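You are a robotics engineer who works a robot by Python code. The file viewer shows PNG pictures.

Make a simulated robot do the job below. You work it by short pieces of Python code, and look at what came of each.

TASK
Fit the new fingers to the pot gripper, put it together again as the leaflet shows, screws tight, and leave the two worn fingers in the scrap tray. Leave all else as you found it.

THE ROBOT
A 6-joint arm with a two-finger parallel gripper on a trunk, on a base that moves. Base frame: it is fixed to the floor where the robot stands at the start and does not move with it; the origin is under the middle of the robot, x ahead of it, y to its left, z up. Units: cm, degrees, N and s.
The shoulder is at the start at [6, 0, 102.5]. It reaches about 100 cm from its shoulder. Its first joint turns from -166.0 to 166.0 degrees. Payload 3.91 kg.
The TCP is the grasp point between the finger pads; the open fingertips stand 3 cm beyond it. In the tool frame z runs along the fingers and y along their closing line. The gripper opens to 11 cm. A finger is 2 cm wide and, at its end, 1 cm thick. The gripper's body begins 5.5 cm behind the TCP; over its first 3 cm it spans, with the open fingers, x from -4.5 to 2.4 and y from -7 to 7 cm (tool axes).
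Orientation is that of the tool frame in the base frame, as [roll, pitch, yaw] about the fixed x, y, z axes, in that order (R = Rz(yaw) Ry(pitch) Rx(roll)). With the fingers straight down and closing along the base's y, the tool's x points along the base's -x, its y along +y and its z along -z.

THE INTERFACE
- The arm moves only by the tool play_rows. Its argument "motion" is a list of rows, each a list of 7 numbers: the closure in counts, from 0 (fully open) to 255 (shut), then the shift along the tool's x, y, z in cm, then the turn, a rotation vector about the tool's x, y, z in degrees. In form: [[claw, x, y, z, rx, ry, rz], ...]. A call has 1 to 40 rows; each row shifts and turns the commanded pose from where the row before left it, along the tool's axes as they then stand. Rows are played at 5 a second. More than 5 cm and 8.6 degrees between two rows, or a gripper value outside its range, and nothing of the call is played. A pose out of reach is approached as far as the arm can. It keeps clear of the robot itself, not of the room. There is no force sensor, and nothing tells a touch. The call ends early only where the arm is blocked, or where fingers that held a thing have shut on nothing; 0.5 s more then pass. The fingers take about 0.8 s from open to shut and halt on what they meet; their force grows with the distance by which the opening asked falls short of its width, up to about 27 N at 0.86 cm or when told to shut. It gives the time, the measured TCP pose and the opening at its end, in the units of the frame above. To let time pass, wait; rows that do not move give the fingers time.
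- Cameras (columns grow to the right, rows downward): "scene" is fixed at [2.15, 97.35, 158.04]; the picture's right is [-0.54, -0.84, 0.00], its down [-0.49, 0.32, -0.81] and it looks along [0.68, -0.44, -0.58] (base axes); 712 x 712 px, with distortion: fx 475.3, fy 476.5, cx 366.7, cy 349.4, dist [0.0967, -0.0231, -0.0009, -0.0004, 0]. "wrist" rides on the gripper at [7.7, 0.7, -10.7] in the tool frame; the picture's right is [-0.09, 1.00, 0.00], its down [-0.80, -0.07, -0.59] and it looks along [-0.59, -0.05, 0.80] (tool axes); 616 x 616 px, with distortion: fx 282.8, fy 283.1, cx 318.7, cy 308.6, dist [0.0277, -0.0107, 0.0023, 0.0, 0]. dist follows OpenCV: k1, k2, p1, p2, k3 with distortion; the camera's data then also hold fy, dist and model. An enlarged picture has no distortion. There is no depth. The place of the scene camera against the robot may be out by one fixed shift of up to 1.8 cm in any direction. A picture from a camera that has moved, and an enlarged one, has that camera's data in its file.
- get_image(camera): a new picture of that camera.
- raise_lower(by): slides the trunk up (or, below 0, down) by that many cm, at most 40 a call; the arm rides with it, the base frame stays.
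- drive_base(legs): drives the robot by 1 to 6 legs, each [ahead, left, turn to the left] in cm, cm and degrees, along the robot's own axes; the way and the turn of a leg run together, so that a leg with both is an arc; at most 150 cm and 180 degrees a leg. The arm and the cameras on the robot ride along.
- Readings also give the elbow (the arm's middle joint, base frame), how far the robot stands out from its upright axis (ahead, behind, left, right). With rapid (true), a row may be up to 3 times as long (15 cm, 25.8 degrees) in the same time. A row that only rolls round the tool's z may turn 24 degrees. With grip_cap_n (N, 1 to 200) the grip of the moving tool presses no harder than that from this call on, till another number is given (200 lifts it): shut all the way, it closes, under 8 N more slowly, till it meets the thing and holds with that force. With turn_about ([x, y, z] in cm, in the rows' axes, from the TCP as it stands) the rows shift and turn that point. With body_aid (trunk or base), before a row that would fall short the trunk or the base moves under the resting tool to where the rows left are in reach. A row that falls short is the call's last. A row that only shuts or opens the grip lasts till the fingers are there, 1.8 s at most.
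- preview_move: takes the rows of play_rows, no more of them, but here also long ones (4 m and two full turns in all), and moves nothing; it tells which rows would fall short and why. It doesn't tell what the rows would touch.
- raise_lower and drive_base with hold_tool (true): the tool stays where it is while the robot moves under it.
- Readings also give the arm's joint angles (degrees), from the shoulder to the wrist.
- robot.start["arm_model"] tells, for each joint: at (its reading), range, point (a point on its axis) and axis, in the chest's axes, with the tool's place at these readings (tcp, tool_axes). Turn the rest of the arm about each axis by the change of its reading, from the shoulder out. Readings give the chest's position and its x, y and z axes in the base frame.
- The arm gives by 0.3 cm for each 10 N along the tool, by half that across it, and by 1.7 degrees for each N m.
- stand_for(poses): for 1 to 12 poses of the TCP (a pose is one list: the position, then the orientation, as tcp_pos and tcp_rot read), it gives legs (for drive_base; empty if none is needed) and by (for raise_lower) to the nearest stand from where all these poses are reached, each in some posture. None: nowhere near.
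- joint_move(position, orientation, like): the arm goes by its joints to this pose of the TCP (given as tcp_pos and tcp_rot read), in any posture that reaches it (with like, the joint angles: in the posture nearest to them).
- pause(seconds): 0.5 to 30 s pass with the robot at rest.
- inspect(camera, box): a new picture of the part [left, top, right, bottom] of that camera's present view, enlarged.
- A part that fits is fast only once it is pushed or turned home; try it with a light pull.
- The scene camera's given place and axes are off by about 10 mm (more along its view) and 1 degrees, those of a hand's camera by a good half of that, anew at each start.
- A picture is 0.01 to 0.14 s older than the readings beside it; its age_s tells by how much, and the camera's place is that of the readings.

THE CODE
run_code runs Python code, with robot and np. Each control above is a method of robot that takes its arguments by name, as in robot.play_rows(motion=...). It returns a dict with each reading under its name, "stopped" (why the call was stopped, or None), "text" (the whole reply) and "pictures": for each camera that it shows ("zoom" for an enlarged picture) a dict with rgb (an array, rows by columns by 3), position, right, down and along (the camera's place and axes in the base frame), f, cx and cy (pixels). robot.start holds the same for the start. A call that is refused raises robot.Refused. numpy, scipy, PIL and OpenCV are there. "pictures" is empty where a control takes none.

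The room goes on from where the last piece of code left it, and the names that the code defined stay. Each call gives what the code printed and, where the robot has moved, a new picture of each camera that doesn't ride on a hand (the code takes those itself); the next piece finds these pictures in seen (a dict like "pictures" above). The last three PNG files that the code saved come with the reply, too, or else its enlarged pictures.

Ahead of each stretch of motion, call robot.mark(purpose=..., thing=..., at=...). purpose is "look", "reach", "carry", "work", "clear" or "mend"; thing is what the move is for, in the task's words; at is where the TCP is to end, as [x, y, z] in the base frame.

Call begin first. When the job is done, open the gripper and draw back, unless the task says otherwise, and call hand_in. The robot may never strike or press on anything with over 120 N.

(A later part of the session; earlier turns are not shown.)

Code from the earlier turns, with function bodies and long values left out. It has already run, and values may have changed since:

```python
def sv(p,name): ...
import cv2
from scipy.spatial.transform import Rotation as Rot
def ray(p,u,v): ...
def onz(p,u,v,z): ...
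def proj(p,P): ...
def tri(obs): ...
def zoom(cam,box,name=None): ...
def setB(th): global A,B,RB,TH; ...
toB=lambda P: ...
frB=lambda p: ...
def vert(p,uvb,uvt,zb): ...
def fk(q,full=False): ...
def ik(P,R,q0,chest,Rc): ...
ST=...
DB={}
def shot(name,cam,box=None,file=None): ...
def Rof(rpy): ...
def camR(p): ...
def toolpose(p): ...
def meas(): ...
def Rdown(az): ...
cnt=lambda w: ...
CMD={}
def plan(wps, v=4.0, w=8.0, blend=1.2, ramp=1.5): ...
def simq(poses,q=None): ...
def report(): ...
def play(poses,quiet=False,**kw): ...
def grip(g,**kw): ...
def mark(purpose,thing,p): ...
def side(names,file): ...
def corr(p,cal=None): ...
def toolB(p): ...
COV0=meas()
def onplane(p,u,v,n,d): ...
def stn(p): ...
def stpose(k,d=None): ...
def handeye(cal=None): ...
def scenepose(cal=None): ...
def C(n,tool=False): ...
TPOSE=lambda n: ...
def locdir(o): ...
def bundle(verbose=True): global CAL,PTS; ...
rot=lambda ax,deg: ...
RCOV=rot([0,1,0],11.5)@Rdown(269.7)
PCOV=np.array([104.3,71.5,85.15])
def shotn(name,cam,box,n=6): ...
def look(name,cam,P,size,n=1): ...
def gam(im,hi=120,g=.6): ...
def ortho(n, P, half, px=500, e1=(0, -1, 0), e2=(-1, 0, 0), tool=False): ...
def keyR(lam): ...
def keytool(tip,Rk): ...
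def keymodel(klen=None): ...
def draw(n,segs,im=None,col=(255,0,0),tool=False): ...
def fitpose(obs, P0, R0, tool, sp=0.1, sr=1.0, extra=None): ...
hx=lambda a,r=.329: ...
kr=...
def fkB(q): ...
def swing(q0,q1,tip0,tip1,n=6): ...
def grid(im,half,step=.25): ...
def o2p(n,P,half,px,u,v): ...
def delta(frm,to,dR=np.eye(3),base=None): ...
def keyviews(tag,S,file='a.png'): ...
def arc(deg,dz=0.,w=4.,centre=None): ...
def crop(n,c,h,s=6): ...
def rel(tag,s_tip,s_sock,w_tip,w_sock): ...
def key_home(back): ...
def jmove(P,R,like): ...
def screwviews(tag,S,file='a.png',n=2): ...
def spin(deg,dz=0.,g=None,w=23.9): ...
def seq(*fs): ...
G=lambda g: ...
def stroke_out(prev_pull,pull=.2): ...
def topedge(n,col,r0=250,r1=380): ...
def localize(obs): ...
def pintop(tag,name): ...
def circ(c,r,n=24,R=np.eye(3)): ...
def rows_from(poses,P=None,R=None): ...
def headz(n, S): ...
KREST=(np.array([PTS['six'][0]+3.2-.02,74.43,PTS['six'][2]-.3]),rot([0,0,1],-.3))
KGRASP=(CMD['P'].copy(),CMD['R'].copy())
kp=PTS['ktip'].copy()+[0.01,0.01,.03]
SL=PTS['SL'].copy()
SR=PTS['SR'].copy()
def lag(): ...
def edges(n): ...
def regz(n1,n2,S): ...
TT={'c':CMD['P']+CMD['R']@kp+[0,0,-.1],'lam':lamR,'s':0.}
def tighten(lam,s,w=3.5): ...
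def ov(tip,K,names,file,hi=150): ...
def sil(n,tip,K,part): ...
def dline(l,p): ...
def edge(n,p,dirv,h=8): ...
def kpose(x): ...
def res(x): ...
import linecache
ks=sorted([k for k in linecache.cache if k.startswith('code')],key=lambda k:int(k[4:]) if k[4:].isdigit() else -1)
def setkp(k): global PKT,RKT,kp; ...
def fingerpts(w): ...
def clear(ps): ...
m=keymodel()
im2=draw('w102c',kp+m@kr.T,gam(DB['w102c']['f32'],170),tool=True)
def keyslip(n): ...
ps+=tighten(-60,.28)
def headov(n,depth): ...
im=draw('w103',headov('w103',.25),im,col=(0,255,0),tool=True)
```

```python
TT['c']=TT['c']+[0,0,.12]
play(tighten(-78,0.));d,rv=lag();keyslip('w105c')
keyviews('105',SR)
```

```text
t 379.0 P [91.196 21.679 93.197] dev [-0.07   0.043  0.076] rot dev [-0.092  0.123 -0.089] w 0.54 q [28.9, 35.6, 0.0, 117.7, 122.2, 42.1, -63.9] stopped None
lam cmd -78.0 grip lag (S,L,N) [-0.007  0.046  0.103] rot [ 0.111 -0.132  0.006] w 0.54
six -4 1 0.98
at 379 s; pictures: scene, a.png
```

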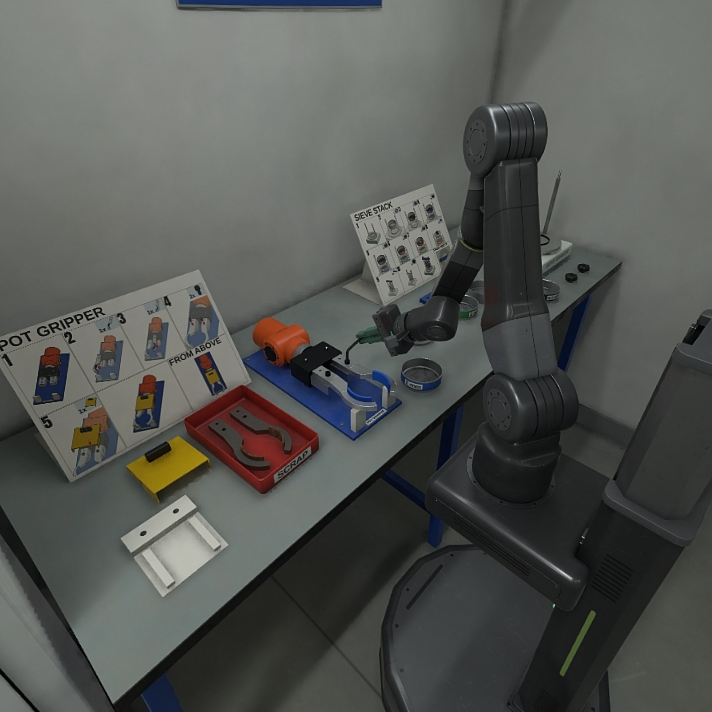

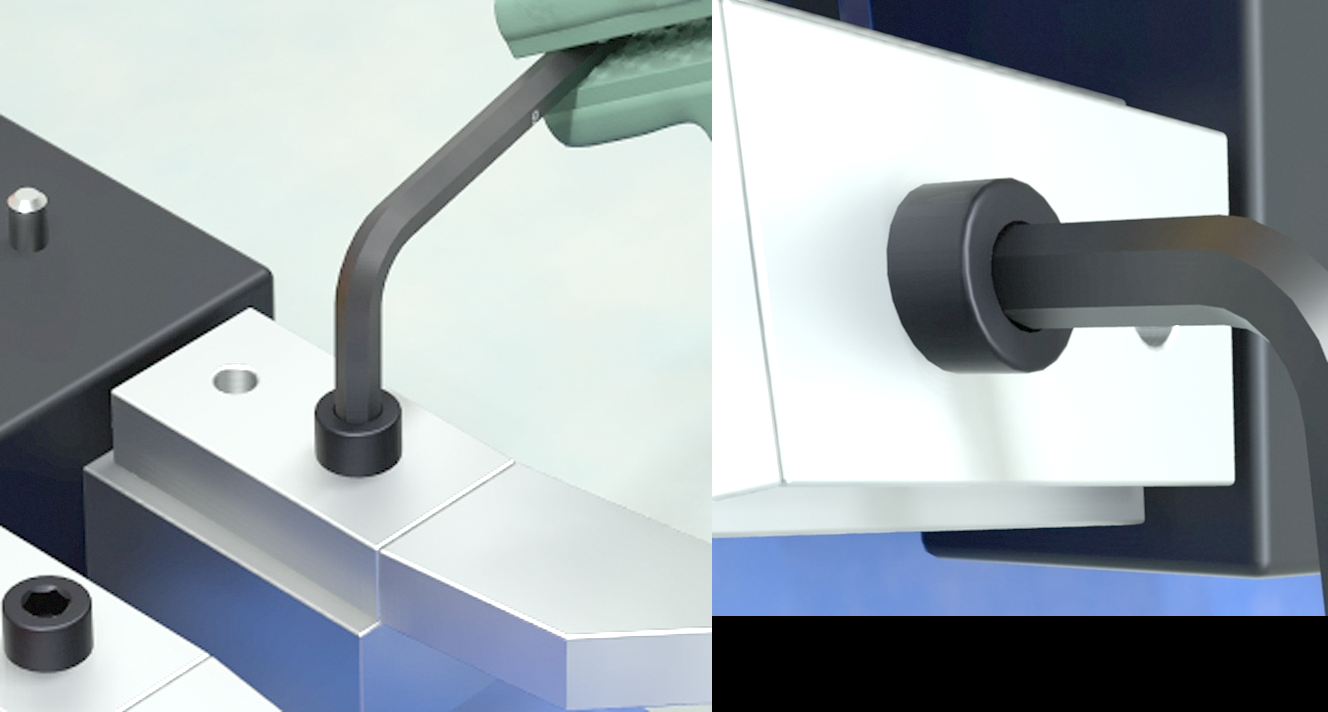

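```python
lamL=-5.
mark('carry','hex key',keytool(SL,keyR(lamL))[0])
play(plan([(CMD['P']+[0,0,1.3],None,None,.4)]));keyslip('w106c')
keyviews('106',SR)
look('s106R','scene',PTS['SR'],44,8);look('s106L','scene',PTS['SL'],44,8);print(headz('s106R',SR),headz('s106L',SL))
side([grid(gam(ortho(n,S,.9,360),60),.9) for n,S in(('s71',SR),('s106R',SR),('s90L',SL),('s106L',SL))],'b.png')
```

```text
t 380.3 P [91.246 21.615 94.5  ] dev [-0.02  -0.021  0.079] rot dev [-0.139  0.024 -0.226] w 0.54 q [28.3, 32.8, 0.0, 117.3, 119.9, 40.3, -60.1] stopped None
six -5 1 0.98
[ 0.003 -0.001] [0.013 0.008]
at 380 s; pictures: scene, a.png, b.png
```

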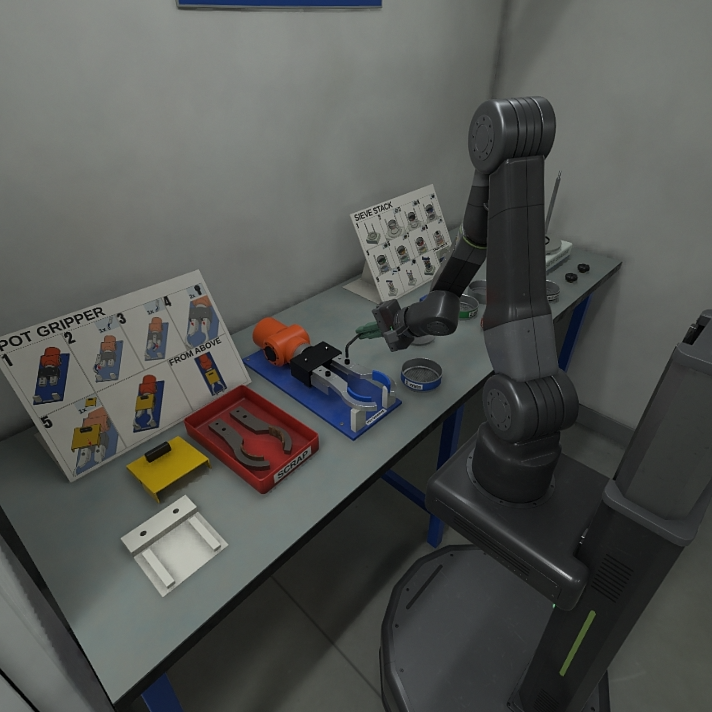

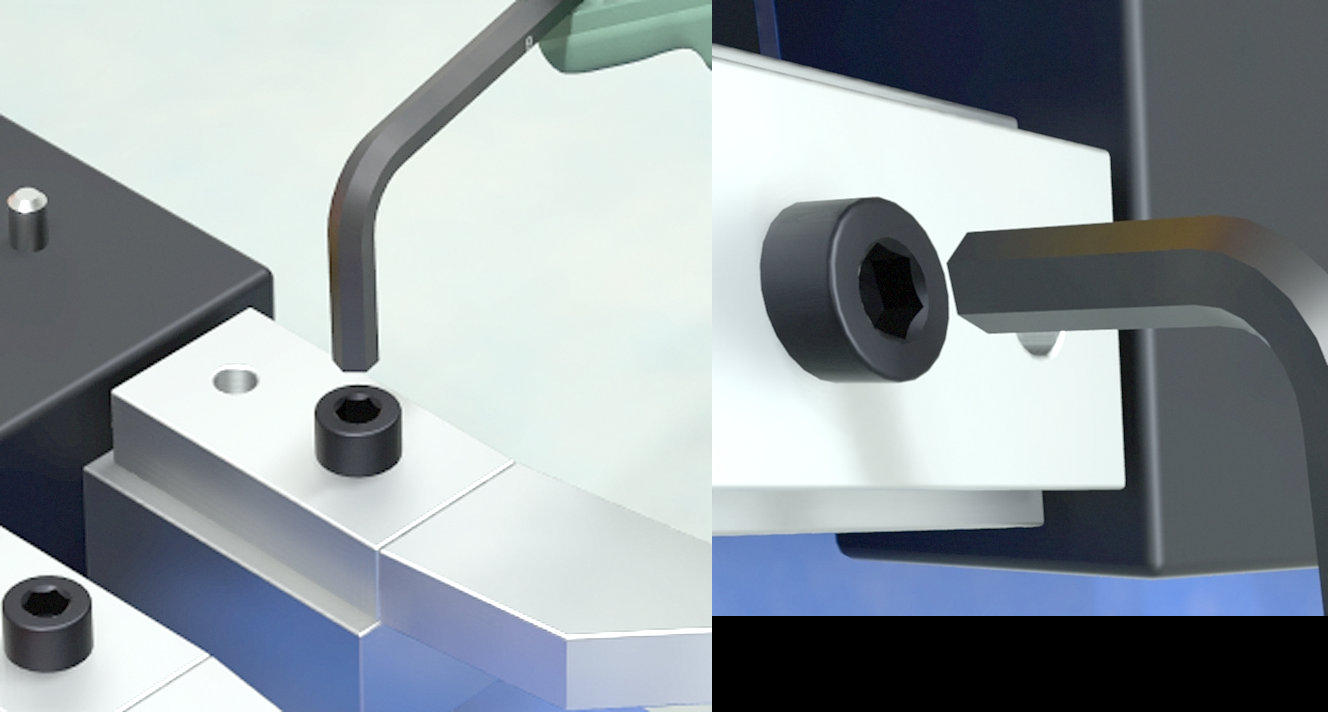

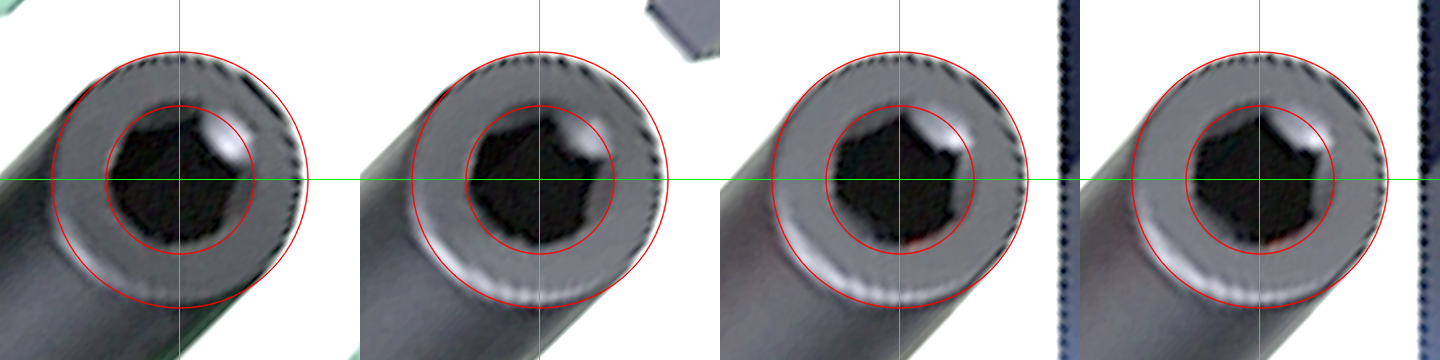

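```python
setkp([6.68,-2.77,3.80])
ps=plan([(*keytool(SL+[0,-.3,1.3],keyR(lamL)),None),(*keytool(SL+[0,-.05,.45],keyR(lamL)),None,.7)],blend=.8)
print(len(ps),simq(ps)[1],np.array([p+r@kp for p,r,g in ps]).round(2)[:,2])
play(ps);keyslip('w107c')
keyviews('107',SL)
P,R=TPOSE('w107');print(P+R@kp-SL,Rot.from_matrix(R@kr@keyR(lamL).T).as_rotvec(degrees=True))
```

```text
12 1.2313573966325672e-11 [90.14 90.17 90.21 90.24 90.28 90.32 90.35 90.39 90.42 90.29 89.83 89.61]
t 383.1 P [98.099 32.664 93.966] dev [-0.171  0.153  0.06 ] rot dev [-0.009  0.156 -0.219] w 0.54 q [11.8, 48.2, 0.0, 79.7, 61.8, 77.0, -36.3] stopped None
six -6 1 0.99
[-0.062  0.053  0.48 ] [-0.011  0.155 -0.227]
at 383 s; pictures: scene, a.png
```

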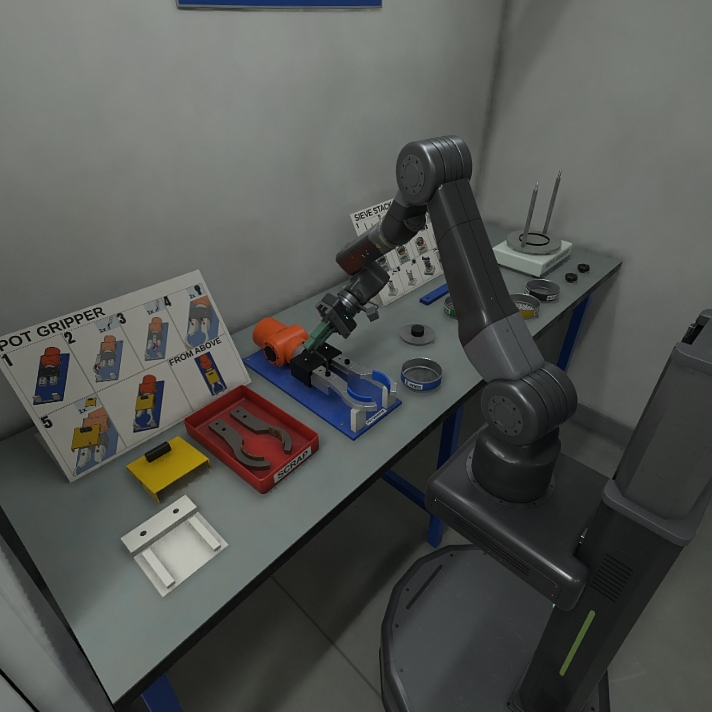

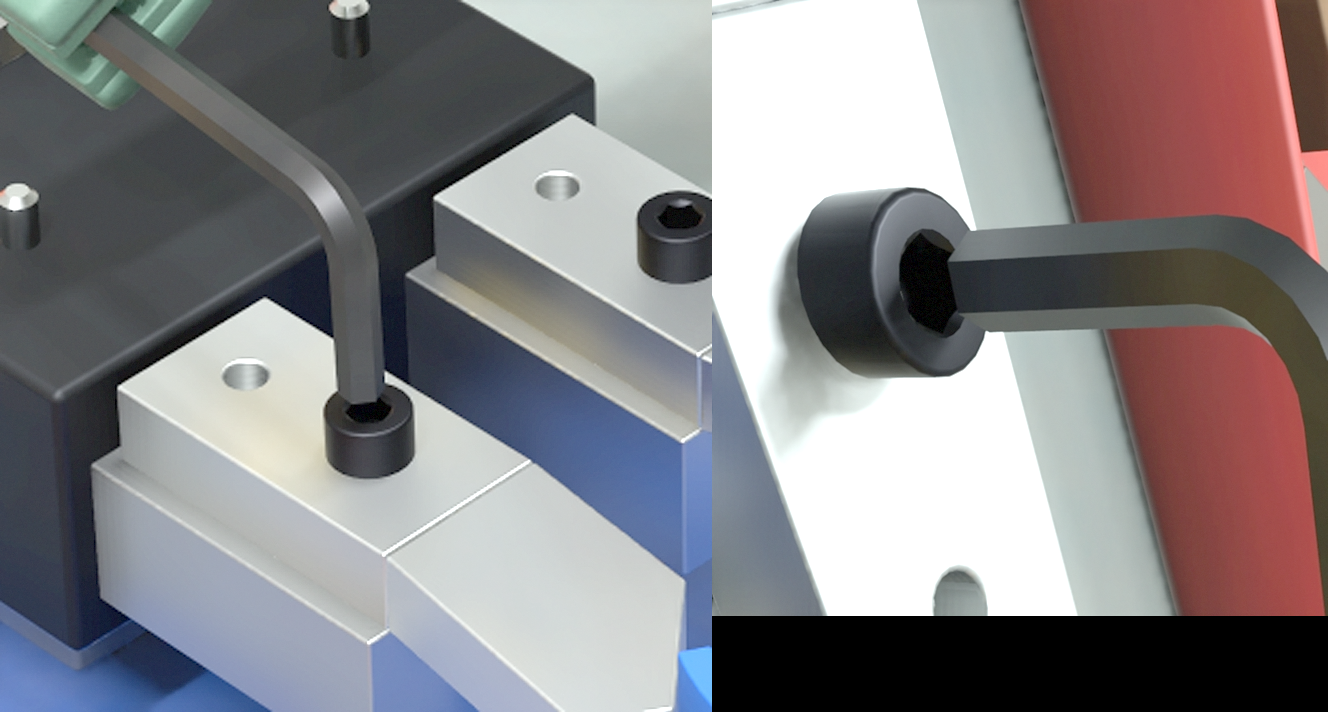

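```python
d=rel('107',(361,390.5),(369,410),(266,281),(217,283))
mark('work','left screw',CMD['P']-d-[0,0,.42])
P0=CMD['P'].copy()
play(plan([(P0+[-.8*d[0],-.8*d[1],-d[2]+.05],None,None,.3)]))
keyviews('108',SL)
```

```text
tip-socket [0.024 0.116 0.411] [0.02, 0.02] [0.02, 0.02]
t 384.0 P [98.17  32.44  93.615] dev [-0.08   0.022  0.069] rot dev [-0.061  0.182 -0.25 ] w 0.54 q [12.0, 48.6, 0.0, 79.7, 61.8, 76.9, -36.7] stopped None
at 384 s; pictures: scene, a.png
```

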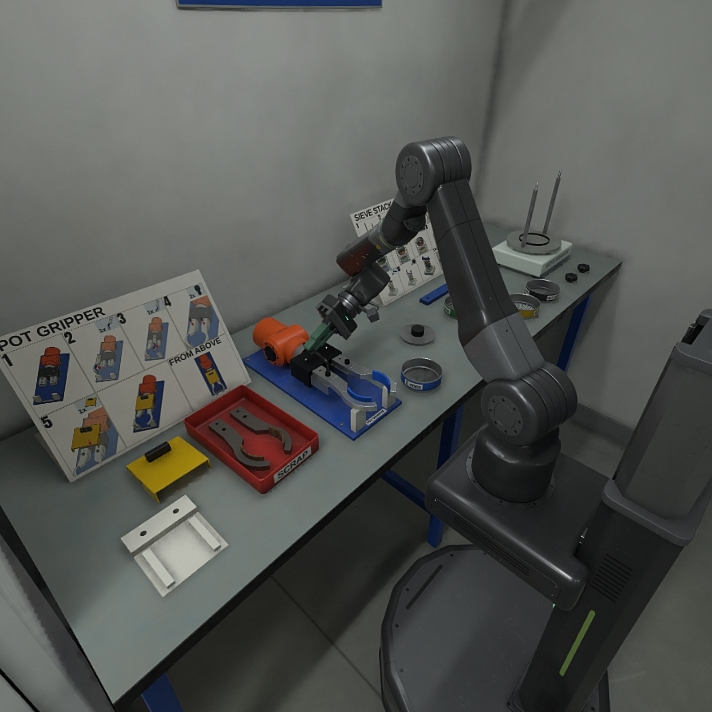

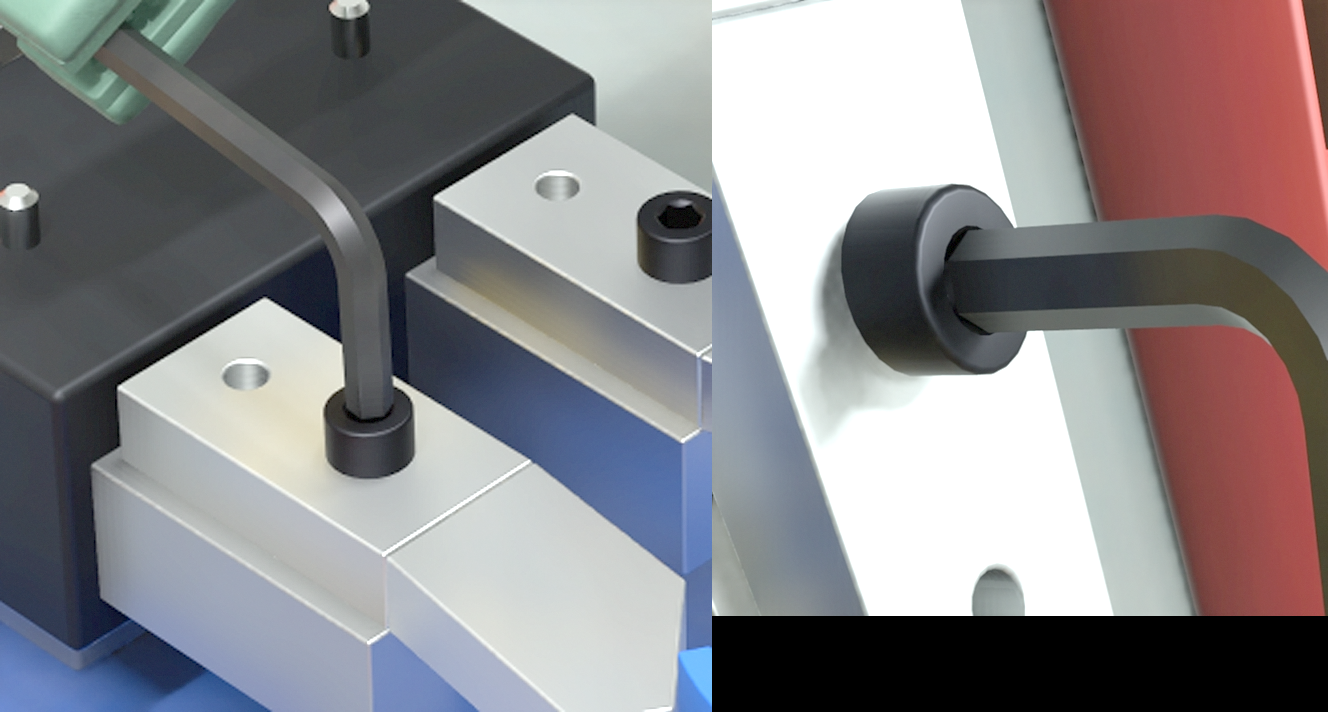

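```python
play(plan([(CMD['P']+[0,-.01,-.53],None,None,.3)]));keyslip('w109c')
keyviews('109',SL,'b.png')
def leftedge(n):
    g=DB[n]['f32'].mean(2)[255:275].mean(0);return 100+int(np.argmin(np.diff(g[100:220])))
le=leftedge('w109');print(leftedge('w108'),le,leftedge('w105'))
if le>=163:
    TT.update(c=CMD['P']+CMD['R']@kp,lam=lamL,s=0.)
    ps=tighten(-12,.22);TT['c']=TT['c']-[0,0,.05];ps+=tighten(-32,.45)
    play(ps);lag();keyslip('w110c');keyviews('110',SL);print(leftedge('w110'))
```

```text
t 385.2 P [98.288 32.43  92.987] dev [ 0.037  0.022 -0.028] rot dev [ 0.178  0.266 -0.084] w 0.54 q [12.1, 49.3, 0.0, 79.6, 61.9, 76.9, -37.3] stopped None
six -6 2 0.98
128 179 174
t 387.1 P [96.544 30.019 92.968] dev [0.343 0.684 0.115] rot dev [ 0.233 -0.419  0.144] w 0.54 q [17.4, 42.8, 0.0, 94.7, 78.3, 59.5, -40.7] stopped None
lam cmd -32.0 grip lag (S,L,N) [-0.138 -0.102 -0.781] rot [-0.155  0.448  0.187] w 0.54
six -3 -1 0.98
162
at 387 s; pictures: scene, b.png, a.png
```

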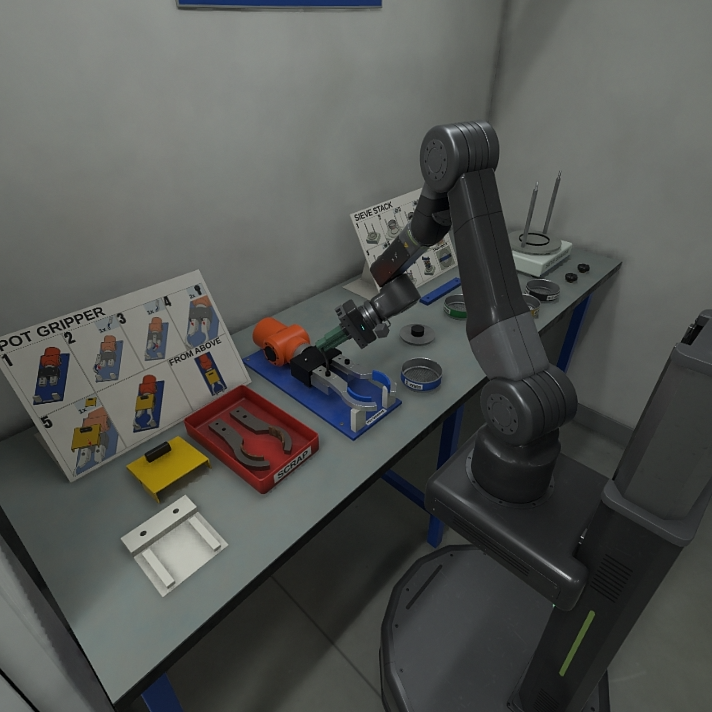

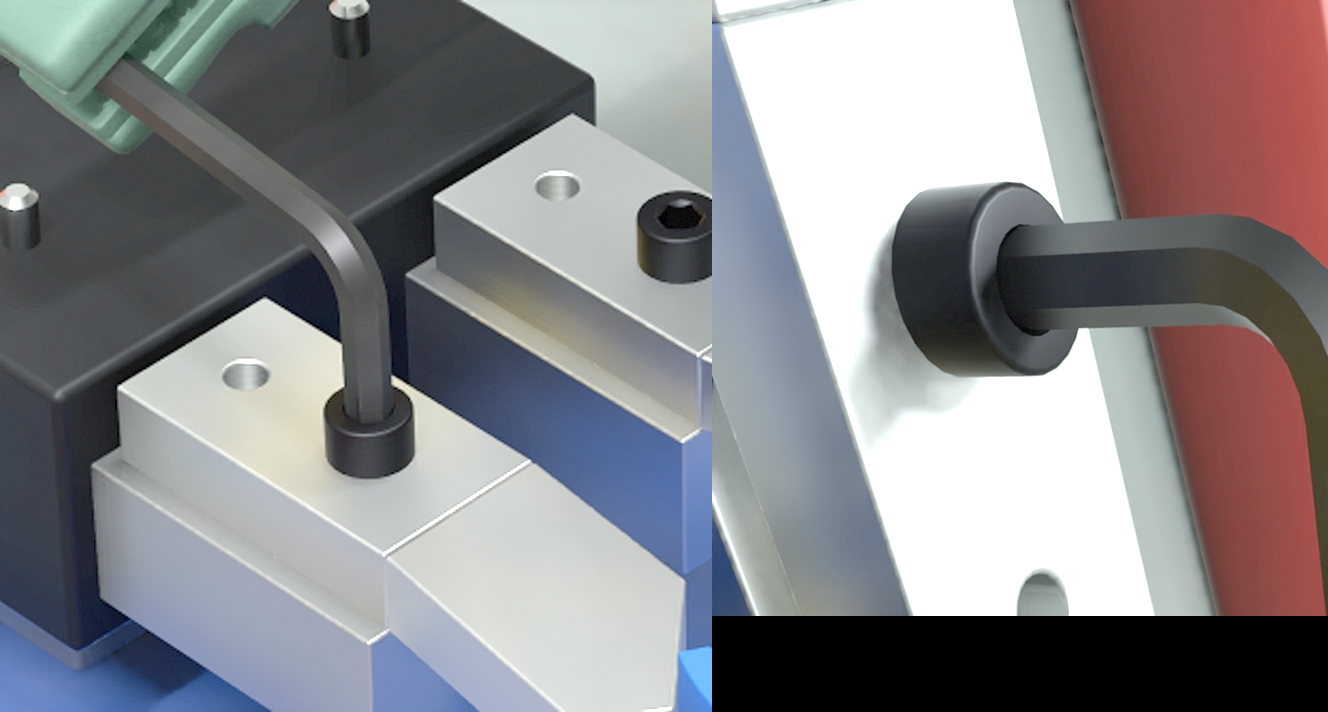

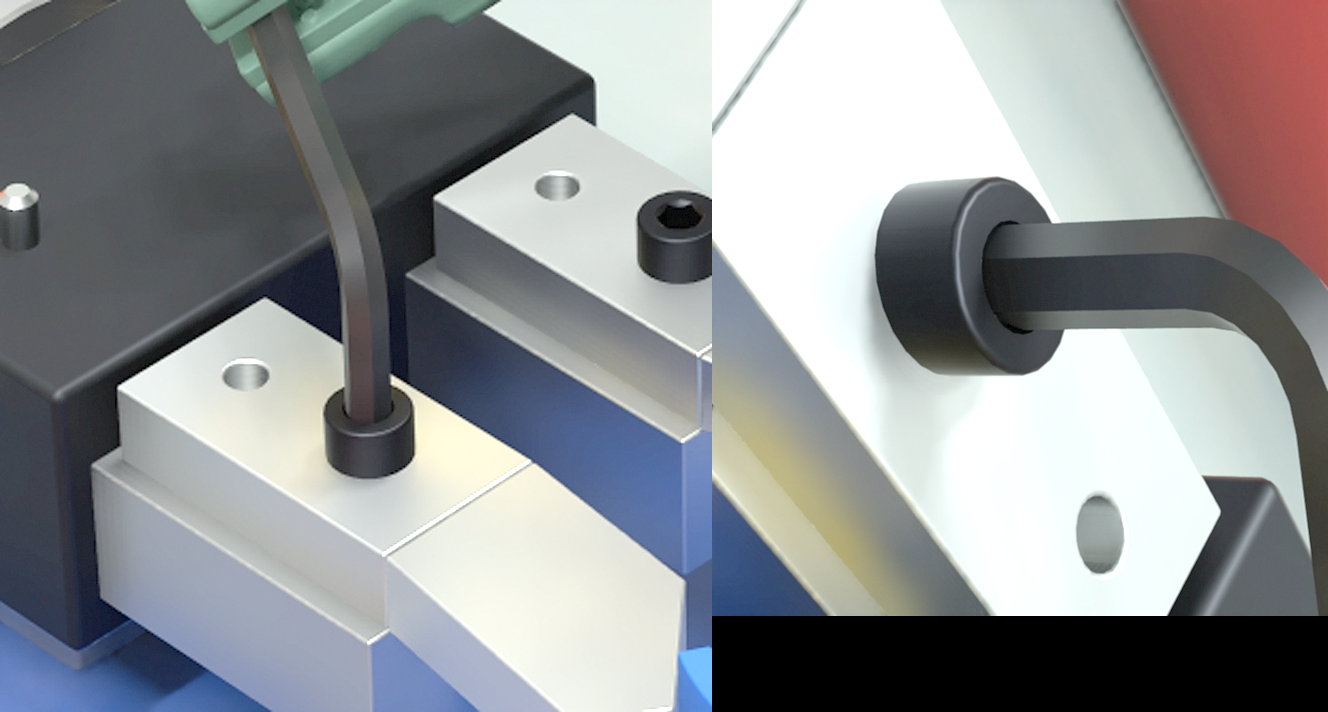

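```python
TT['c']=TT['c']+[0,0,.1]
play(tighten(-27,0.),quiet=True);d,rv=lag()
mark('carry','hex key',KGRASP[0])
if abs(d[2])<.22:
    play(plan([(CMD['P']+[0,0,1.3],None,None,.45)]));keyslip('w111c')
keyviews('111',SL)
look('s111R','scene',PTS['SR'],44,6);look('s111L','scene',PTS['SL'],44,6);print(headz('s111R',SR),headz('s111L',SL))
side([grid(gam(ortho(n,S,.9,360),60),.9) for n,S in(('s106R',SR),('s111R',SR),('s106L',SL),('s111L',SL))],'b.png')
# rails of the key rest
c=C('s100r')
for nm,uv in dict(r1a=(375,141),r1b=(418,118),r1c=(585,303),r1d=(543,334),r2a=(88,345),r2b=(135,316),r2c=(300,523),r2d=(252,558)).items(): print(nm,onz(c,*uv,81.22))
print(onz(c,231,620,80.3),onz(c,634,306,80.3))
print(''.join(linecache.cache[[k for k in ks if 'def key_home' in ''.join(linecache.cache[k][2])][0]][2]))
```

```text
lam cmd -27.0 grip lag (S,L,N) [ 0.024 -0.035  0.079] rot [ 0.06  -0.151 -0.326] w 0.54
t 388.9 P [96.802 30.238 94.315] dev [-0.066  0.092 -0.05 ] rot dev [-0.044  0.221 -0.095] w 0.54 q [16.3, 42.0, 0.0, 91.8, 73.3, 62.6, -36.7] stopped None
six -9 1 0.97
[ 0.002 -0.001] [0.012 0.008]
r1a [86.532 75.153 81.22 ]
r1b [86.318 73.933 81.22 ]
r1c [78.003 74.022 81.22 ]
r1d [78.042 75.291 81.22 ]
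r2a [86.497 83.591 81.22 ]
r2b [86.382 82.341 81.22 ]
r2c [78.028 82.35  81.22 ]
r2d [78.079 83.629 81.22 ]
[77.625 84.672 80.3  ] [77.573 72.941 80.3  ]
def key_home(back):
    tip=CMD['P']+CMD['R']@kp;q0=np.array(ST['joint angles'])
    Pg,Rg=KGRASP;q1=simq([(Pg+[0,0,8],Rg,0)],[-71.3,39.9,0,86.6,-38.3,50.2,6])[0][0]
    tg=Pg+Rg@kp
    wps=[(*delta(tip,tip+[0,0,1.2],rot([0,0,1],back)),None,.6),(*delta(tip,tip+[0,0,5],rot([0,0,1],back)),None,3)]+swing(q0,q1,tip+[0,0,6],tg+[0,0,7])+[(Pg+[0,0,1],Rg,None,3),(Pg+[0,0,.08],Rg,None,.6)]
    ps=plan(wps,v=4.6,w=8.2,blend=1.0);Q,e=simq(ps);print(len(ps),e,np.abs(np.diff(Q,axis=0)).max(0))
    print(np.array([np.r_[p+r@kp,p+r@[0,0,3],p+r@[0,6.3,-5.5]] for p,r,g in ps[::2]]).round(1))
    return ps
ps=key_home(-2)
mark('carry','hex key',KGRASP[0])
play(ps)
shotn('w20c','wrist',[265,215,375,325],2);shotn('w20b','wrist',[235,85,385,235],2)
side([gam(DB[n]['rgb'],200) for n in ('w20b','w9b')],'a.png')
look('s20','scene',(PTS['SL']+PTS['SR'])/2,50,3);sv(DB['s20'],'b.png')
at 389 s; pictures: scene, a.png, b.png
```

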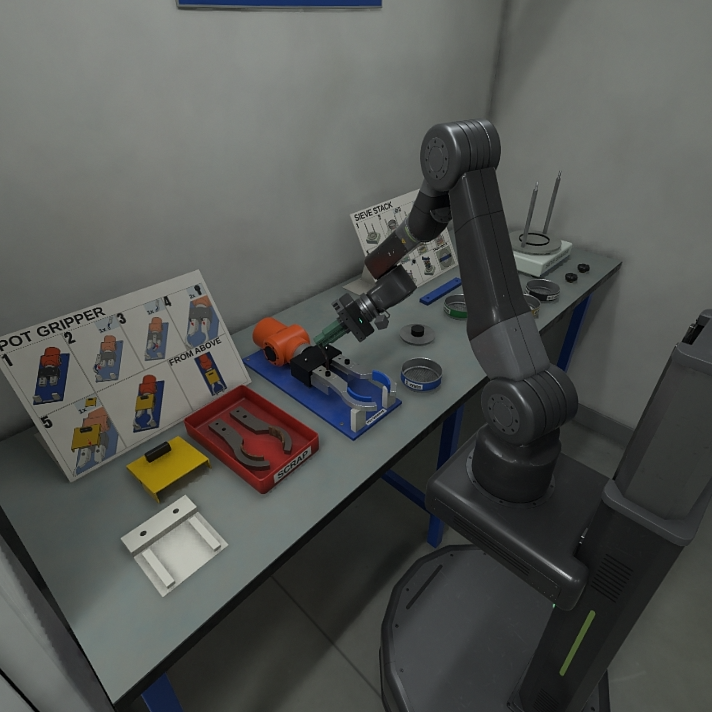

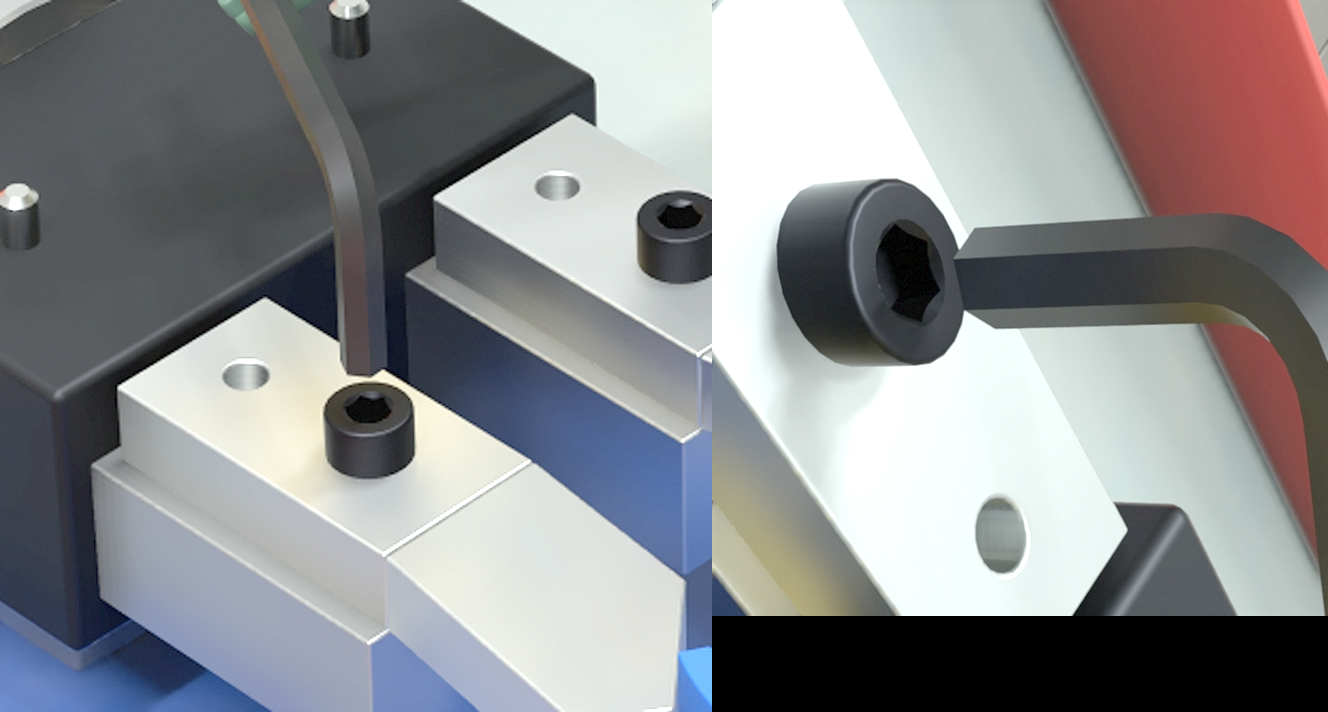

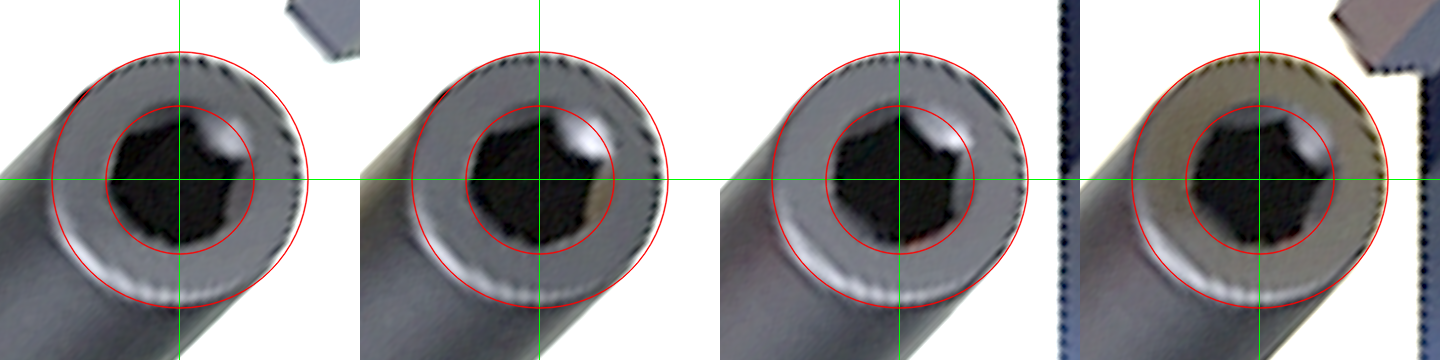

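```python
tip=CMD['P']+CMD['R']@kp;q0=np.array(ST['joint angles']);Pg,Rg=KGRASP;Pg=Pg+[.15,.08,0]
q1=simq([(Pg+[0,0,8],Rg,0)],[-71.3,39.9,0,86.6,-38.3,50.2,6])[0][0];tg=Pg+Rg@kp
wps=[(*delta(tip,tip+[0,0,4],np.eye(3)),None,3)]+swing(q0,q1,tip+[0,0,5],tg+[0,0,7])+[(Pg+[0,0,1.2],Rg,None,3),(Pg+[0,0,.1],Rg,None,.6)]
ps=plan(wps,v=4.6,w=8.2,blend=1.0);Q,e=simq(ps);print(len(ps),e,np.abs(np.diff(Q,axis=0)).max(0))
print(np.array([np.r_[p+r@kp,p+r@[0,0,3],p+r@[0,-6.3,-5.5]] for p,r,g in ps[::2]]).round(1))
if e<.01 and np.abs(np.diff(Q,axis=0)).max()<16:
    play(ps)
    look('s112','scene',np.array([81,79,81.5]),90,2);shotn('w112','wrist',[200,90,440,330],2)
    side([gam(DB[n]['f32'],230) for n in('s112','w112')],'a.png')
    P,R=TPOSE('w112');print(P+R@kp,KREST[0])
```

```text
26 1.3029024082077132e-12 [5.55  2.605 0.    2.794 6.734 4.283 4.814]
[[91.7 34.8 91.  98.  32.5 93.8 93.3 23.1 92.6]
 [91.3 36.6 93.9 97.9 35.  96.6 94.  25.2 96.2]
 [90.5 40.5 93.9 97.4 40.8 96.3 95.9 30.4 97.5]
 [89.7 44.5 93.4 96.3 46.6 95.4 97.1 36.5 98.3]
 [88.9 48.6 92.8 94.9 52.4 94.3 97.8 43.3 98.9]
 [88.1 52.7 92.2 93.1 57.9 93.2 97.4 50.5 99.3]
 [87.3 56.9 91.5 90.9 63.1 92.1 96.  57.7 99.6]
 [86.5 61.1 90.8 88.6 68.1 91.1 93.7 64.6 99.8]
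 [85.7 65.3 90.2 86.2 72.5 90.1 90.5 70.8 99.7]
 [84.9 69.5 89.5 83.9 76.7 89.2 86.9 76.1 99.3]
 [84.1 73.3 88.5 81.7 80.2 87.9 83.3 80.1 98.4]
 [83.9 74.4 84.3 81.1 81.1 83.7 82.3 81.1 94.2]
 [83.9 74.4 82.2 81.1 81.1 81.5 82.3 81.1 92. ]]
t 394.9 P [79.623 81.138 83.913] dev [-0.003  0.071  0.039] rot dev [ 0.175 -0.098  0.182] w 0.54 q [-72.0, 58.1, 0.0, 82.0, -47.5, 40.3, 19.5] stopped None
[83.944 74.427 82.011] [83.788 74.43  81.521]
at 395 s; pictures: scene, a.png
```

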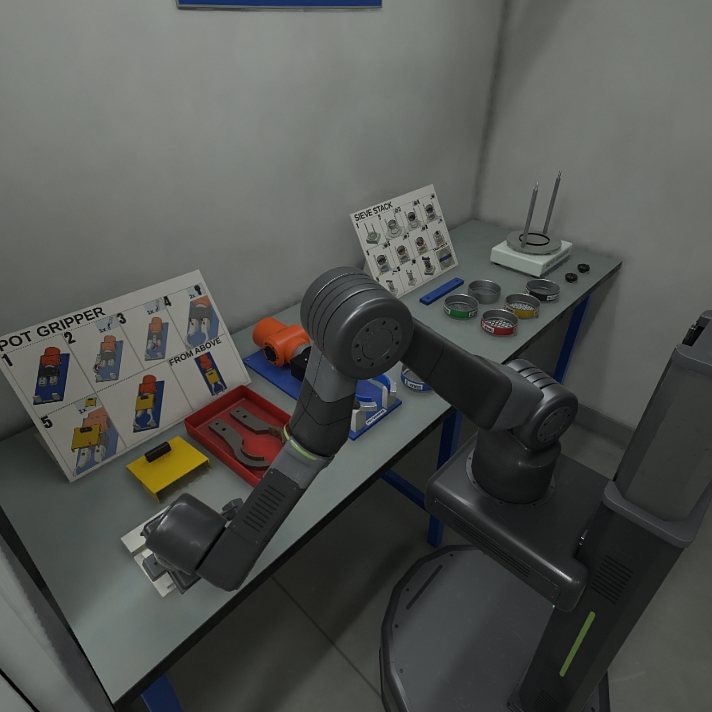

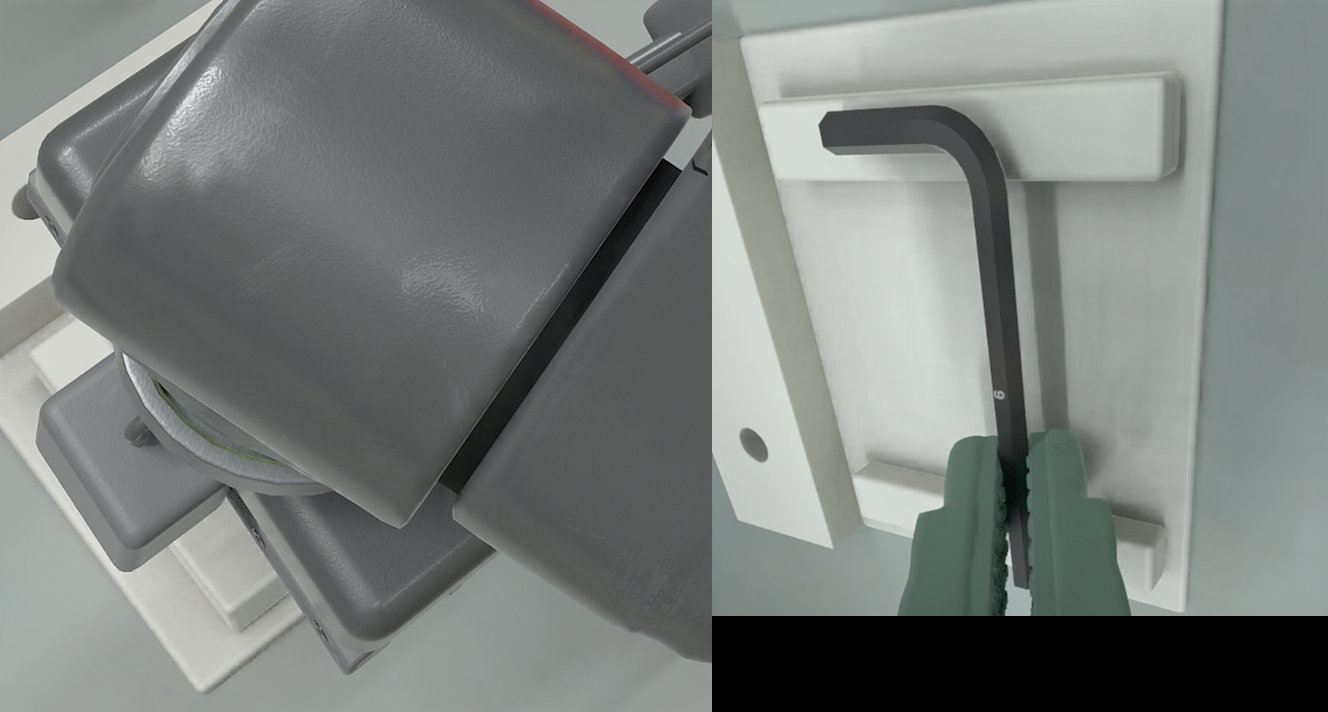

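```python
print({k:v for k,v in PTS.items() if 'cov' in k or 'pin' in k or 'han' in k.lower()});print(COV0,PCOV,RCOV)
look('s113','scene',np.array([100,71.5,82]),100,4);side([gam(DB['s113']['f32'],220)],'a.png')
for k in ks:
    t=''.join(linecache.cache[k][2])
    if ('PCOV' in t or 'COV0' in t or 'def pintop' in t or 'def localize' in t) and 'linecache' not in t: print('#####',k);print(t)
```

```text
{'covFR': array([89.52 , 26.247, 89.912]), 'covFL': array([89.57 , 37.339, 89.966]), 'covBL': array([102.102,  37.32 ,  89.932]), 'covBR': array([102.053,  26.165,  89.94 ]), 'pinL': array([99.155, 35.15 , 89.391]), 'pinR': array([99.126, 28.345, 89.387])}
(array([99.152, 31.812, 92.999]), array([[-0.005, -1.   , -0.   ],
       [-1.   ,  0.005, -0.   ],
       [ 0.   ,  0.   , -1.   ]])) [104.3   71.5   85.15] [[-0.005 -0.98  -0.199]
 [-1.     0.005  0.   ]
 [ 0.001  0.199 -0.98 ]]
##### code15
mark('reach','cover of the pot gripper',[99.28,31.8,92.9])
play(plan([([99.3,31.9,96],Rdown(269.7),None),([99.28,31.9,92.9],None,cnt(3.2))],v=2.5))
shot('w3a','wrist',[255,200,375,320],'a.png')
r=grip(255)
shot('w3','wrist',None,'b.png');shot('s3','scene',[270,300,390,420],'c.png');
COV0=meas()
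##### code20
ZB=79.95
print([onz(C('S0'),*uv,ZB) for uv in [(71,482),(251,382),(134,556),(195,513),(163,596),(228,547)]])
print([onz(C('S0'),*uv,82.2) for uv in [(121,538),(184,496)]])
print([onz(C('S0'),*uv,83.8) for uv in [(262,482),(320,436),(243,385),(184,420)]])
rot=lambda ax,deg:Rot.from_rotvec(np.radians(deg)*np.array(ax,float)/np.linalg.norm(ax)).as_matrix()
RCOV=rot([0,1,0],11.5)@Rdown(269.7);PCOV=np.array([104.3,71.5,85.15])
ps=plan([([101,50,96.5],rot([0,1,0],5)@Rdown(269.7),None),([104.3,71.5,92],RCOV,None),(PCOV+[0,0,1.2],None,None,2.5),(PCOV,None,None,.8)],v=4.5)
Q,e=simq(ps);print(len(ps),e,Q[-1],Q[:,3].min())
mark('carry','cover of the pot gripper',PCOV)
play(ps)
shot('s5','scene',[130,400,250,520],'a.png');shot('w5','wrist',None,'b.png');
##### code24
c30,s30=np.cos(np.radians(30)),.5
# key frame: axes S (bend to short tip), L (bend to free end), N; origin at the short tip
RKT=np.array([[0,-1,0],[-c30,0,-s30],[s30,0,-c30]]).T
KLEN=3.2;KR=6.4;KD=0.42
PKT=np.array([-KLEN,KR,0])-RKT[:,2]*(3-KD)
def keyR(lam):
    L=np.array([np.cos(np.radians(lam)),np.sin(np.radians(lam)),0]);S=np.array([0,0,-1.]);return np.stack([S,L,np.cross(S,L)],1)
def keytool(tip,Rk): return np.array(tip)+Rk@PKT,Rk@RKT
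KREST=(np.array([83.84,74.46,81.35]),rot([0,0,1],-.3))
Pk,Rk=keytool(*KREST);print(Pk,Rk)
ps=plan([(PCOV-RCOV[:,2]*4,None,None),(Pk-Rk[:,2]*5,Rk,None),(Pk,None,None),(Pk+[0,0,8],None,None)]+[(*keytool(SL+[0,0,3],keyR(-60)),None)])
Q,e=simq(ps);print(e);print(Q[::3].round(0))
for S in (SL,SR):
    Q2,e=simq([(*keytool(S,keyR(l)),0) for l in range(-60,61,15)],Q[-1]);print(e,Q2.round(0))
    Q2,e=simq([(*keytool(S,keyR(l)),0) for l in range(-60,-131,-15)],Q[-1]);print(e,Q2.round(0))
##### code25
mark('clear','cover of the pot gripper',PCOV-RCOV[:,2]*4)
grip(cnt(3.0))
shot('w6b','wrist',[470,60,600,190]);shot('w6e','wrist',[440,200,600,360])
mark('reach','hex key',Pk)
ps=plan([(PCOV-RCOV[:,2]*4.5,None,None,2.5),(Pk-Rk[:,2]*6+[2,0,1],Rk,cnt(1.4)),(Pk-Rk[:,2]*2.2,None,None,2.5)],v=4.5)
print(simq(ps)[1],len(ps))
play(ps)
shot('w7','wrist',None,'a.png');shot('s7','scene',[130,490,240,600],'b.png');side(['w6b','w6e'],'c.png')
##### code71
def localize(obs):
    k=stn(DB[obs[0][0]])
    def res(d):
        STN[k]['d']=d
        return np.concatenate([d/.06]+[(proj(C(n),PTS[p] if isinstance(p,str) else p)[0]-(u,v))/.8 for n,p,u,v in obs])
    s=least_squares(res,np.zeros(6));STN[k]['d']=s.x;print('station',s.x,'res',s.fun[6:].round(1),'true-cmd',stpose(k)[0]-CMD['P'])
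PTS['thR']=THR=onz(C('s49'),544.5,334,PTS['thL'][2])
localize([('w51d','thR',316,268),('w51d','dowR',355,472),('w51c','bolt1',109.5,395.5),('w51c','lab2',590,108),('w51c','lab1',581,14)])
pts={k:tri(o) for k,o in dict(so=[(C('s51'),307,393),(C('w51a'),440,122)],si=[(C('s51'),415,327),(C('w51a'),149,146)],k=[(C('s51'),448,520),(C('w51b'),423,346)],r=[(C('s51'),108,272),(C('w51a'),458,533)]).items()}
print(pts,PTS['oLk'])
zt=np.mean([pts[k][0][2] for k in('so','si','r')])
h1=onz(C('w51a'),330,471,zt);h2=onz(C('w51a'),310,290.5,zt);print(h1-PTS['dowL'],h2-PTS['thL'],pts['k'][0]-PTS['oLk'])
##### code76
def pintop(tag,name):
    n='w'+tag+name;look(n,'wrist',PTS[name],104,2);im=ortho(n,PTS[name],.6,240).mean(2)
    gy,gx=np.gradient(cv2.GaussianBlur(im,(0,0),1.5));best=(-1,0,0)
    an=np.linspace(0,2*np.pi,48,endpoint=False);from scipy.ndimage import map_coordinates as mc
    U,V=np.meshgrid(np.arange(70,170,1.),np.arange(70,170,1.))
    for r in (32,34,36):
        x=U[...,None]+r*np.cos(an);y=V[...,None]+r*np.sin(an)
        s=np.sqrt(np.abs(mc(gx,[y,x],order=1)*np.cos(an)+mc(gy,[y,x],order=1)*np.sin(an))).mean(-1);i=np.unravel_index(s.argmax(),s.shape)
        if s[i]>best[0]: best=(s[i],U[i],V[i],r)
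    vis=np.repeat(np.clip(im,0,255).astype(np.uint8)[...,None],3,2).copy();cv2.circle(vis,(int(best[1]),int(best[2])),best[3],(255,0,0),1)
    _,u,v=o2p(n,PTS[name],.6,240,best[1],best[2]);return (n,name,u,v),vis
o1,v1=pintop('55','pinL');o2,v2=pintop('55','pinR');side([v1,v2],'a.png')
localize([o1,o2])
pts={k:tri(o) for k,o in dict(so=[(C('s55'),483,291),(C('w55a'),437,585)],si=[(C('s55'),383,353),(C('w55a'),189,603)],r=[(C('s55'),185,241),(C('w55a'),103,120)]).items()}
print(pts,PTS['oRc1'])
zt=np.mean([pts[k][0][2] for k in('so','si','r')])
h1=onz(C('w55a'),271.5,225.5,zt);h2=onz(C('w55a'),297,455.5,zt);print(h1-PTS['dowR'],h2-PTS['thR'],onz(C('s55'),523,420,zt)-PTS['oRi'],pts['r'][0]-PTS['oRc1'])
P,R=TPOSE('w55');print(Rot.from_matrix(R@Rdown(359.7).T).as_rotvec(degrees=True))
at 395 s; pictures: a.png
```

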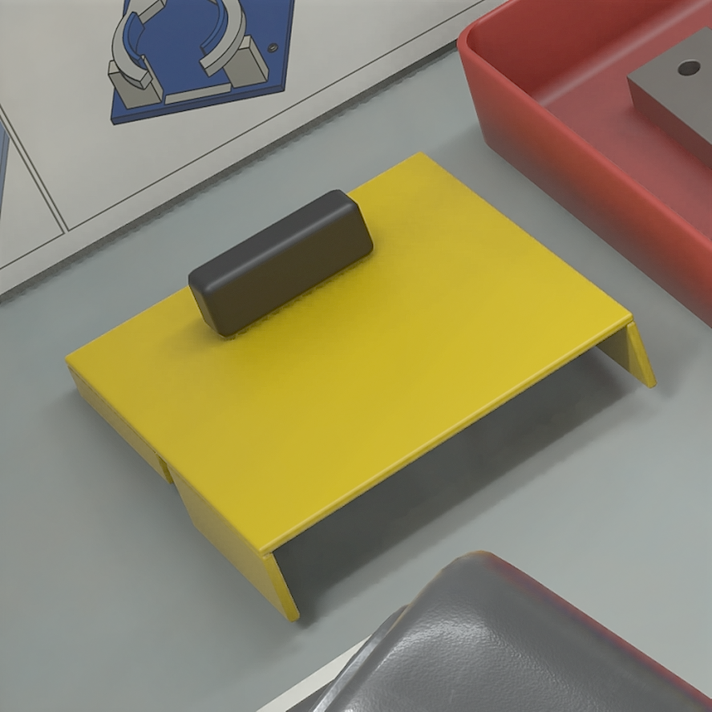

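```python
def I(n): return DB[n].get('f32',DB[n]['rgb'].astype(np.float32))
def dots(n,pts,im,tool=False):
    im=im.copy()
    for u,v in proj(C(n,tool),pts): cv2.circle(im,(int(u*16),int(v*16)),64,(255,0,0),1,cv2.LINE_AA,4)
    return im
CC=np.array([PTS[k] for k in('covFR','covFL','covBL','covBR')])
side([dots(n,CC,gam(I(n),220)) for n in('Z1','s3')],'a.png')
side([gam(I(n),220) for n in('s4','w3')],'b.png')
print([n for n in DB if n[:2] in('w3','w4','w5','w6','w2') and len(n)<=3 and not n[2:].isdigit()])
side([gam(I(n),220) for n in('w3b','w3e','w3c')],'c.png')
```

```text
['w2', 'w2a', 'w2b', 'w2c', 'w2d', 'w2e', 'w3a', 'w3', 'w3b', 'w3c', 'w3d', 'w3e', 'w4', 'w5', 'w5a', 'w5b', 'w5e', 'w6b', 'w6e']
at 395 s; pictures: a.png, b.png, c.png
```

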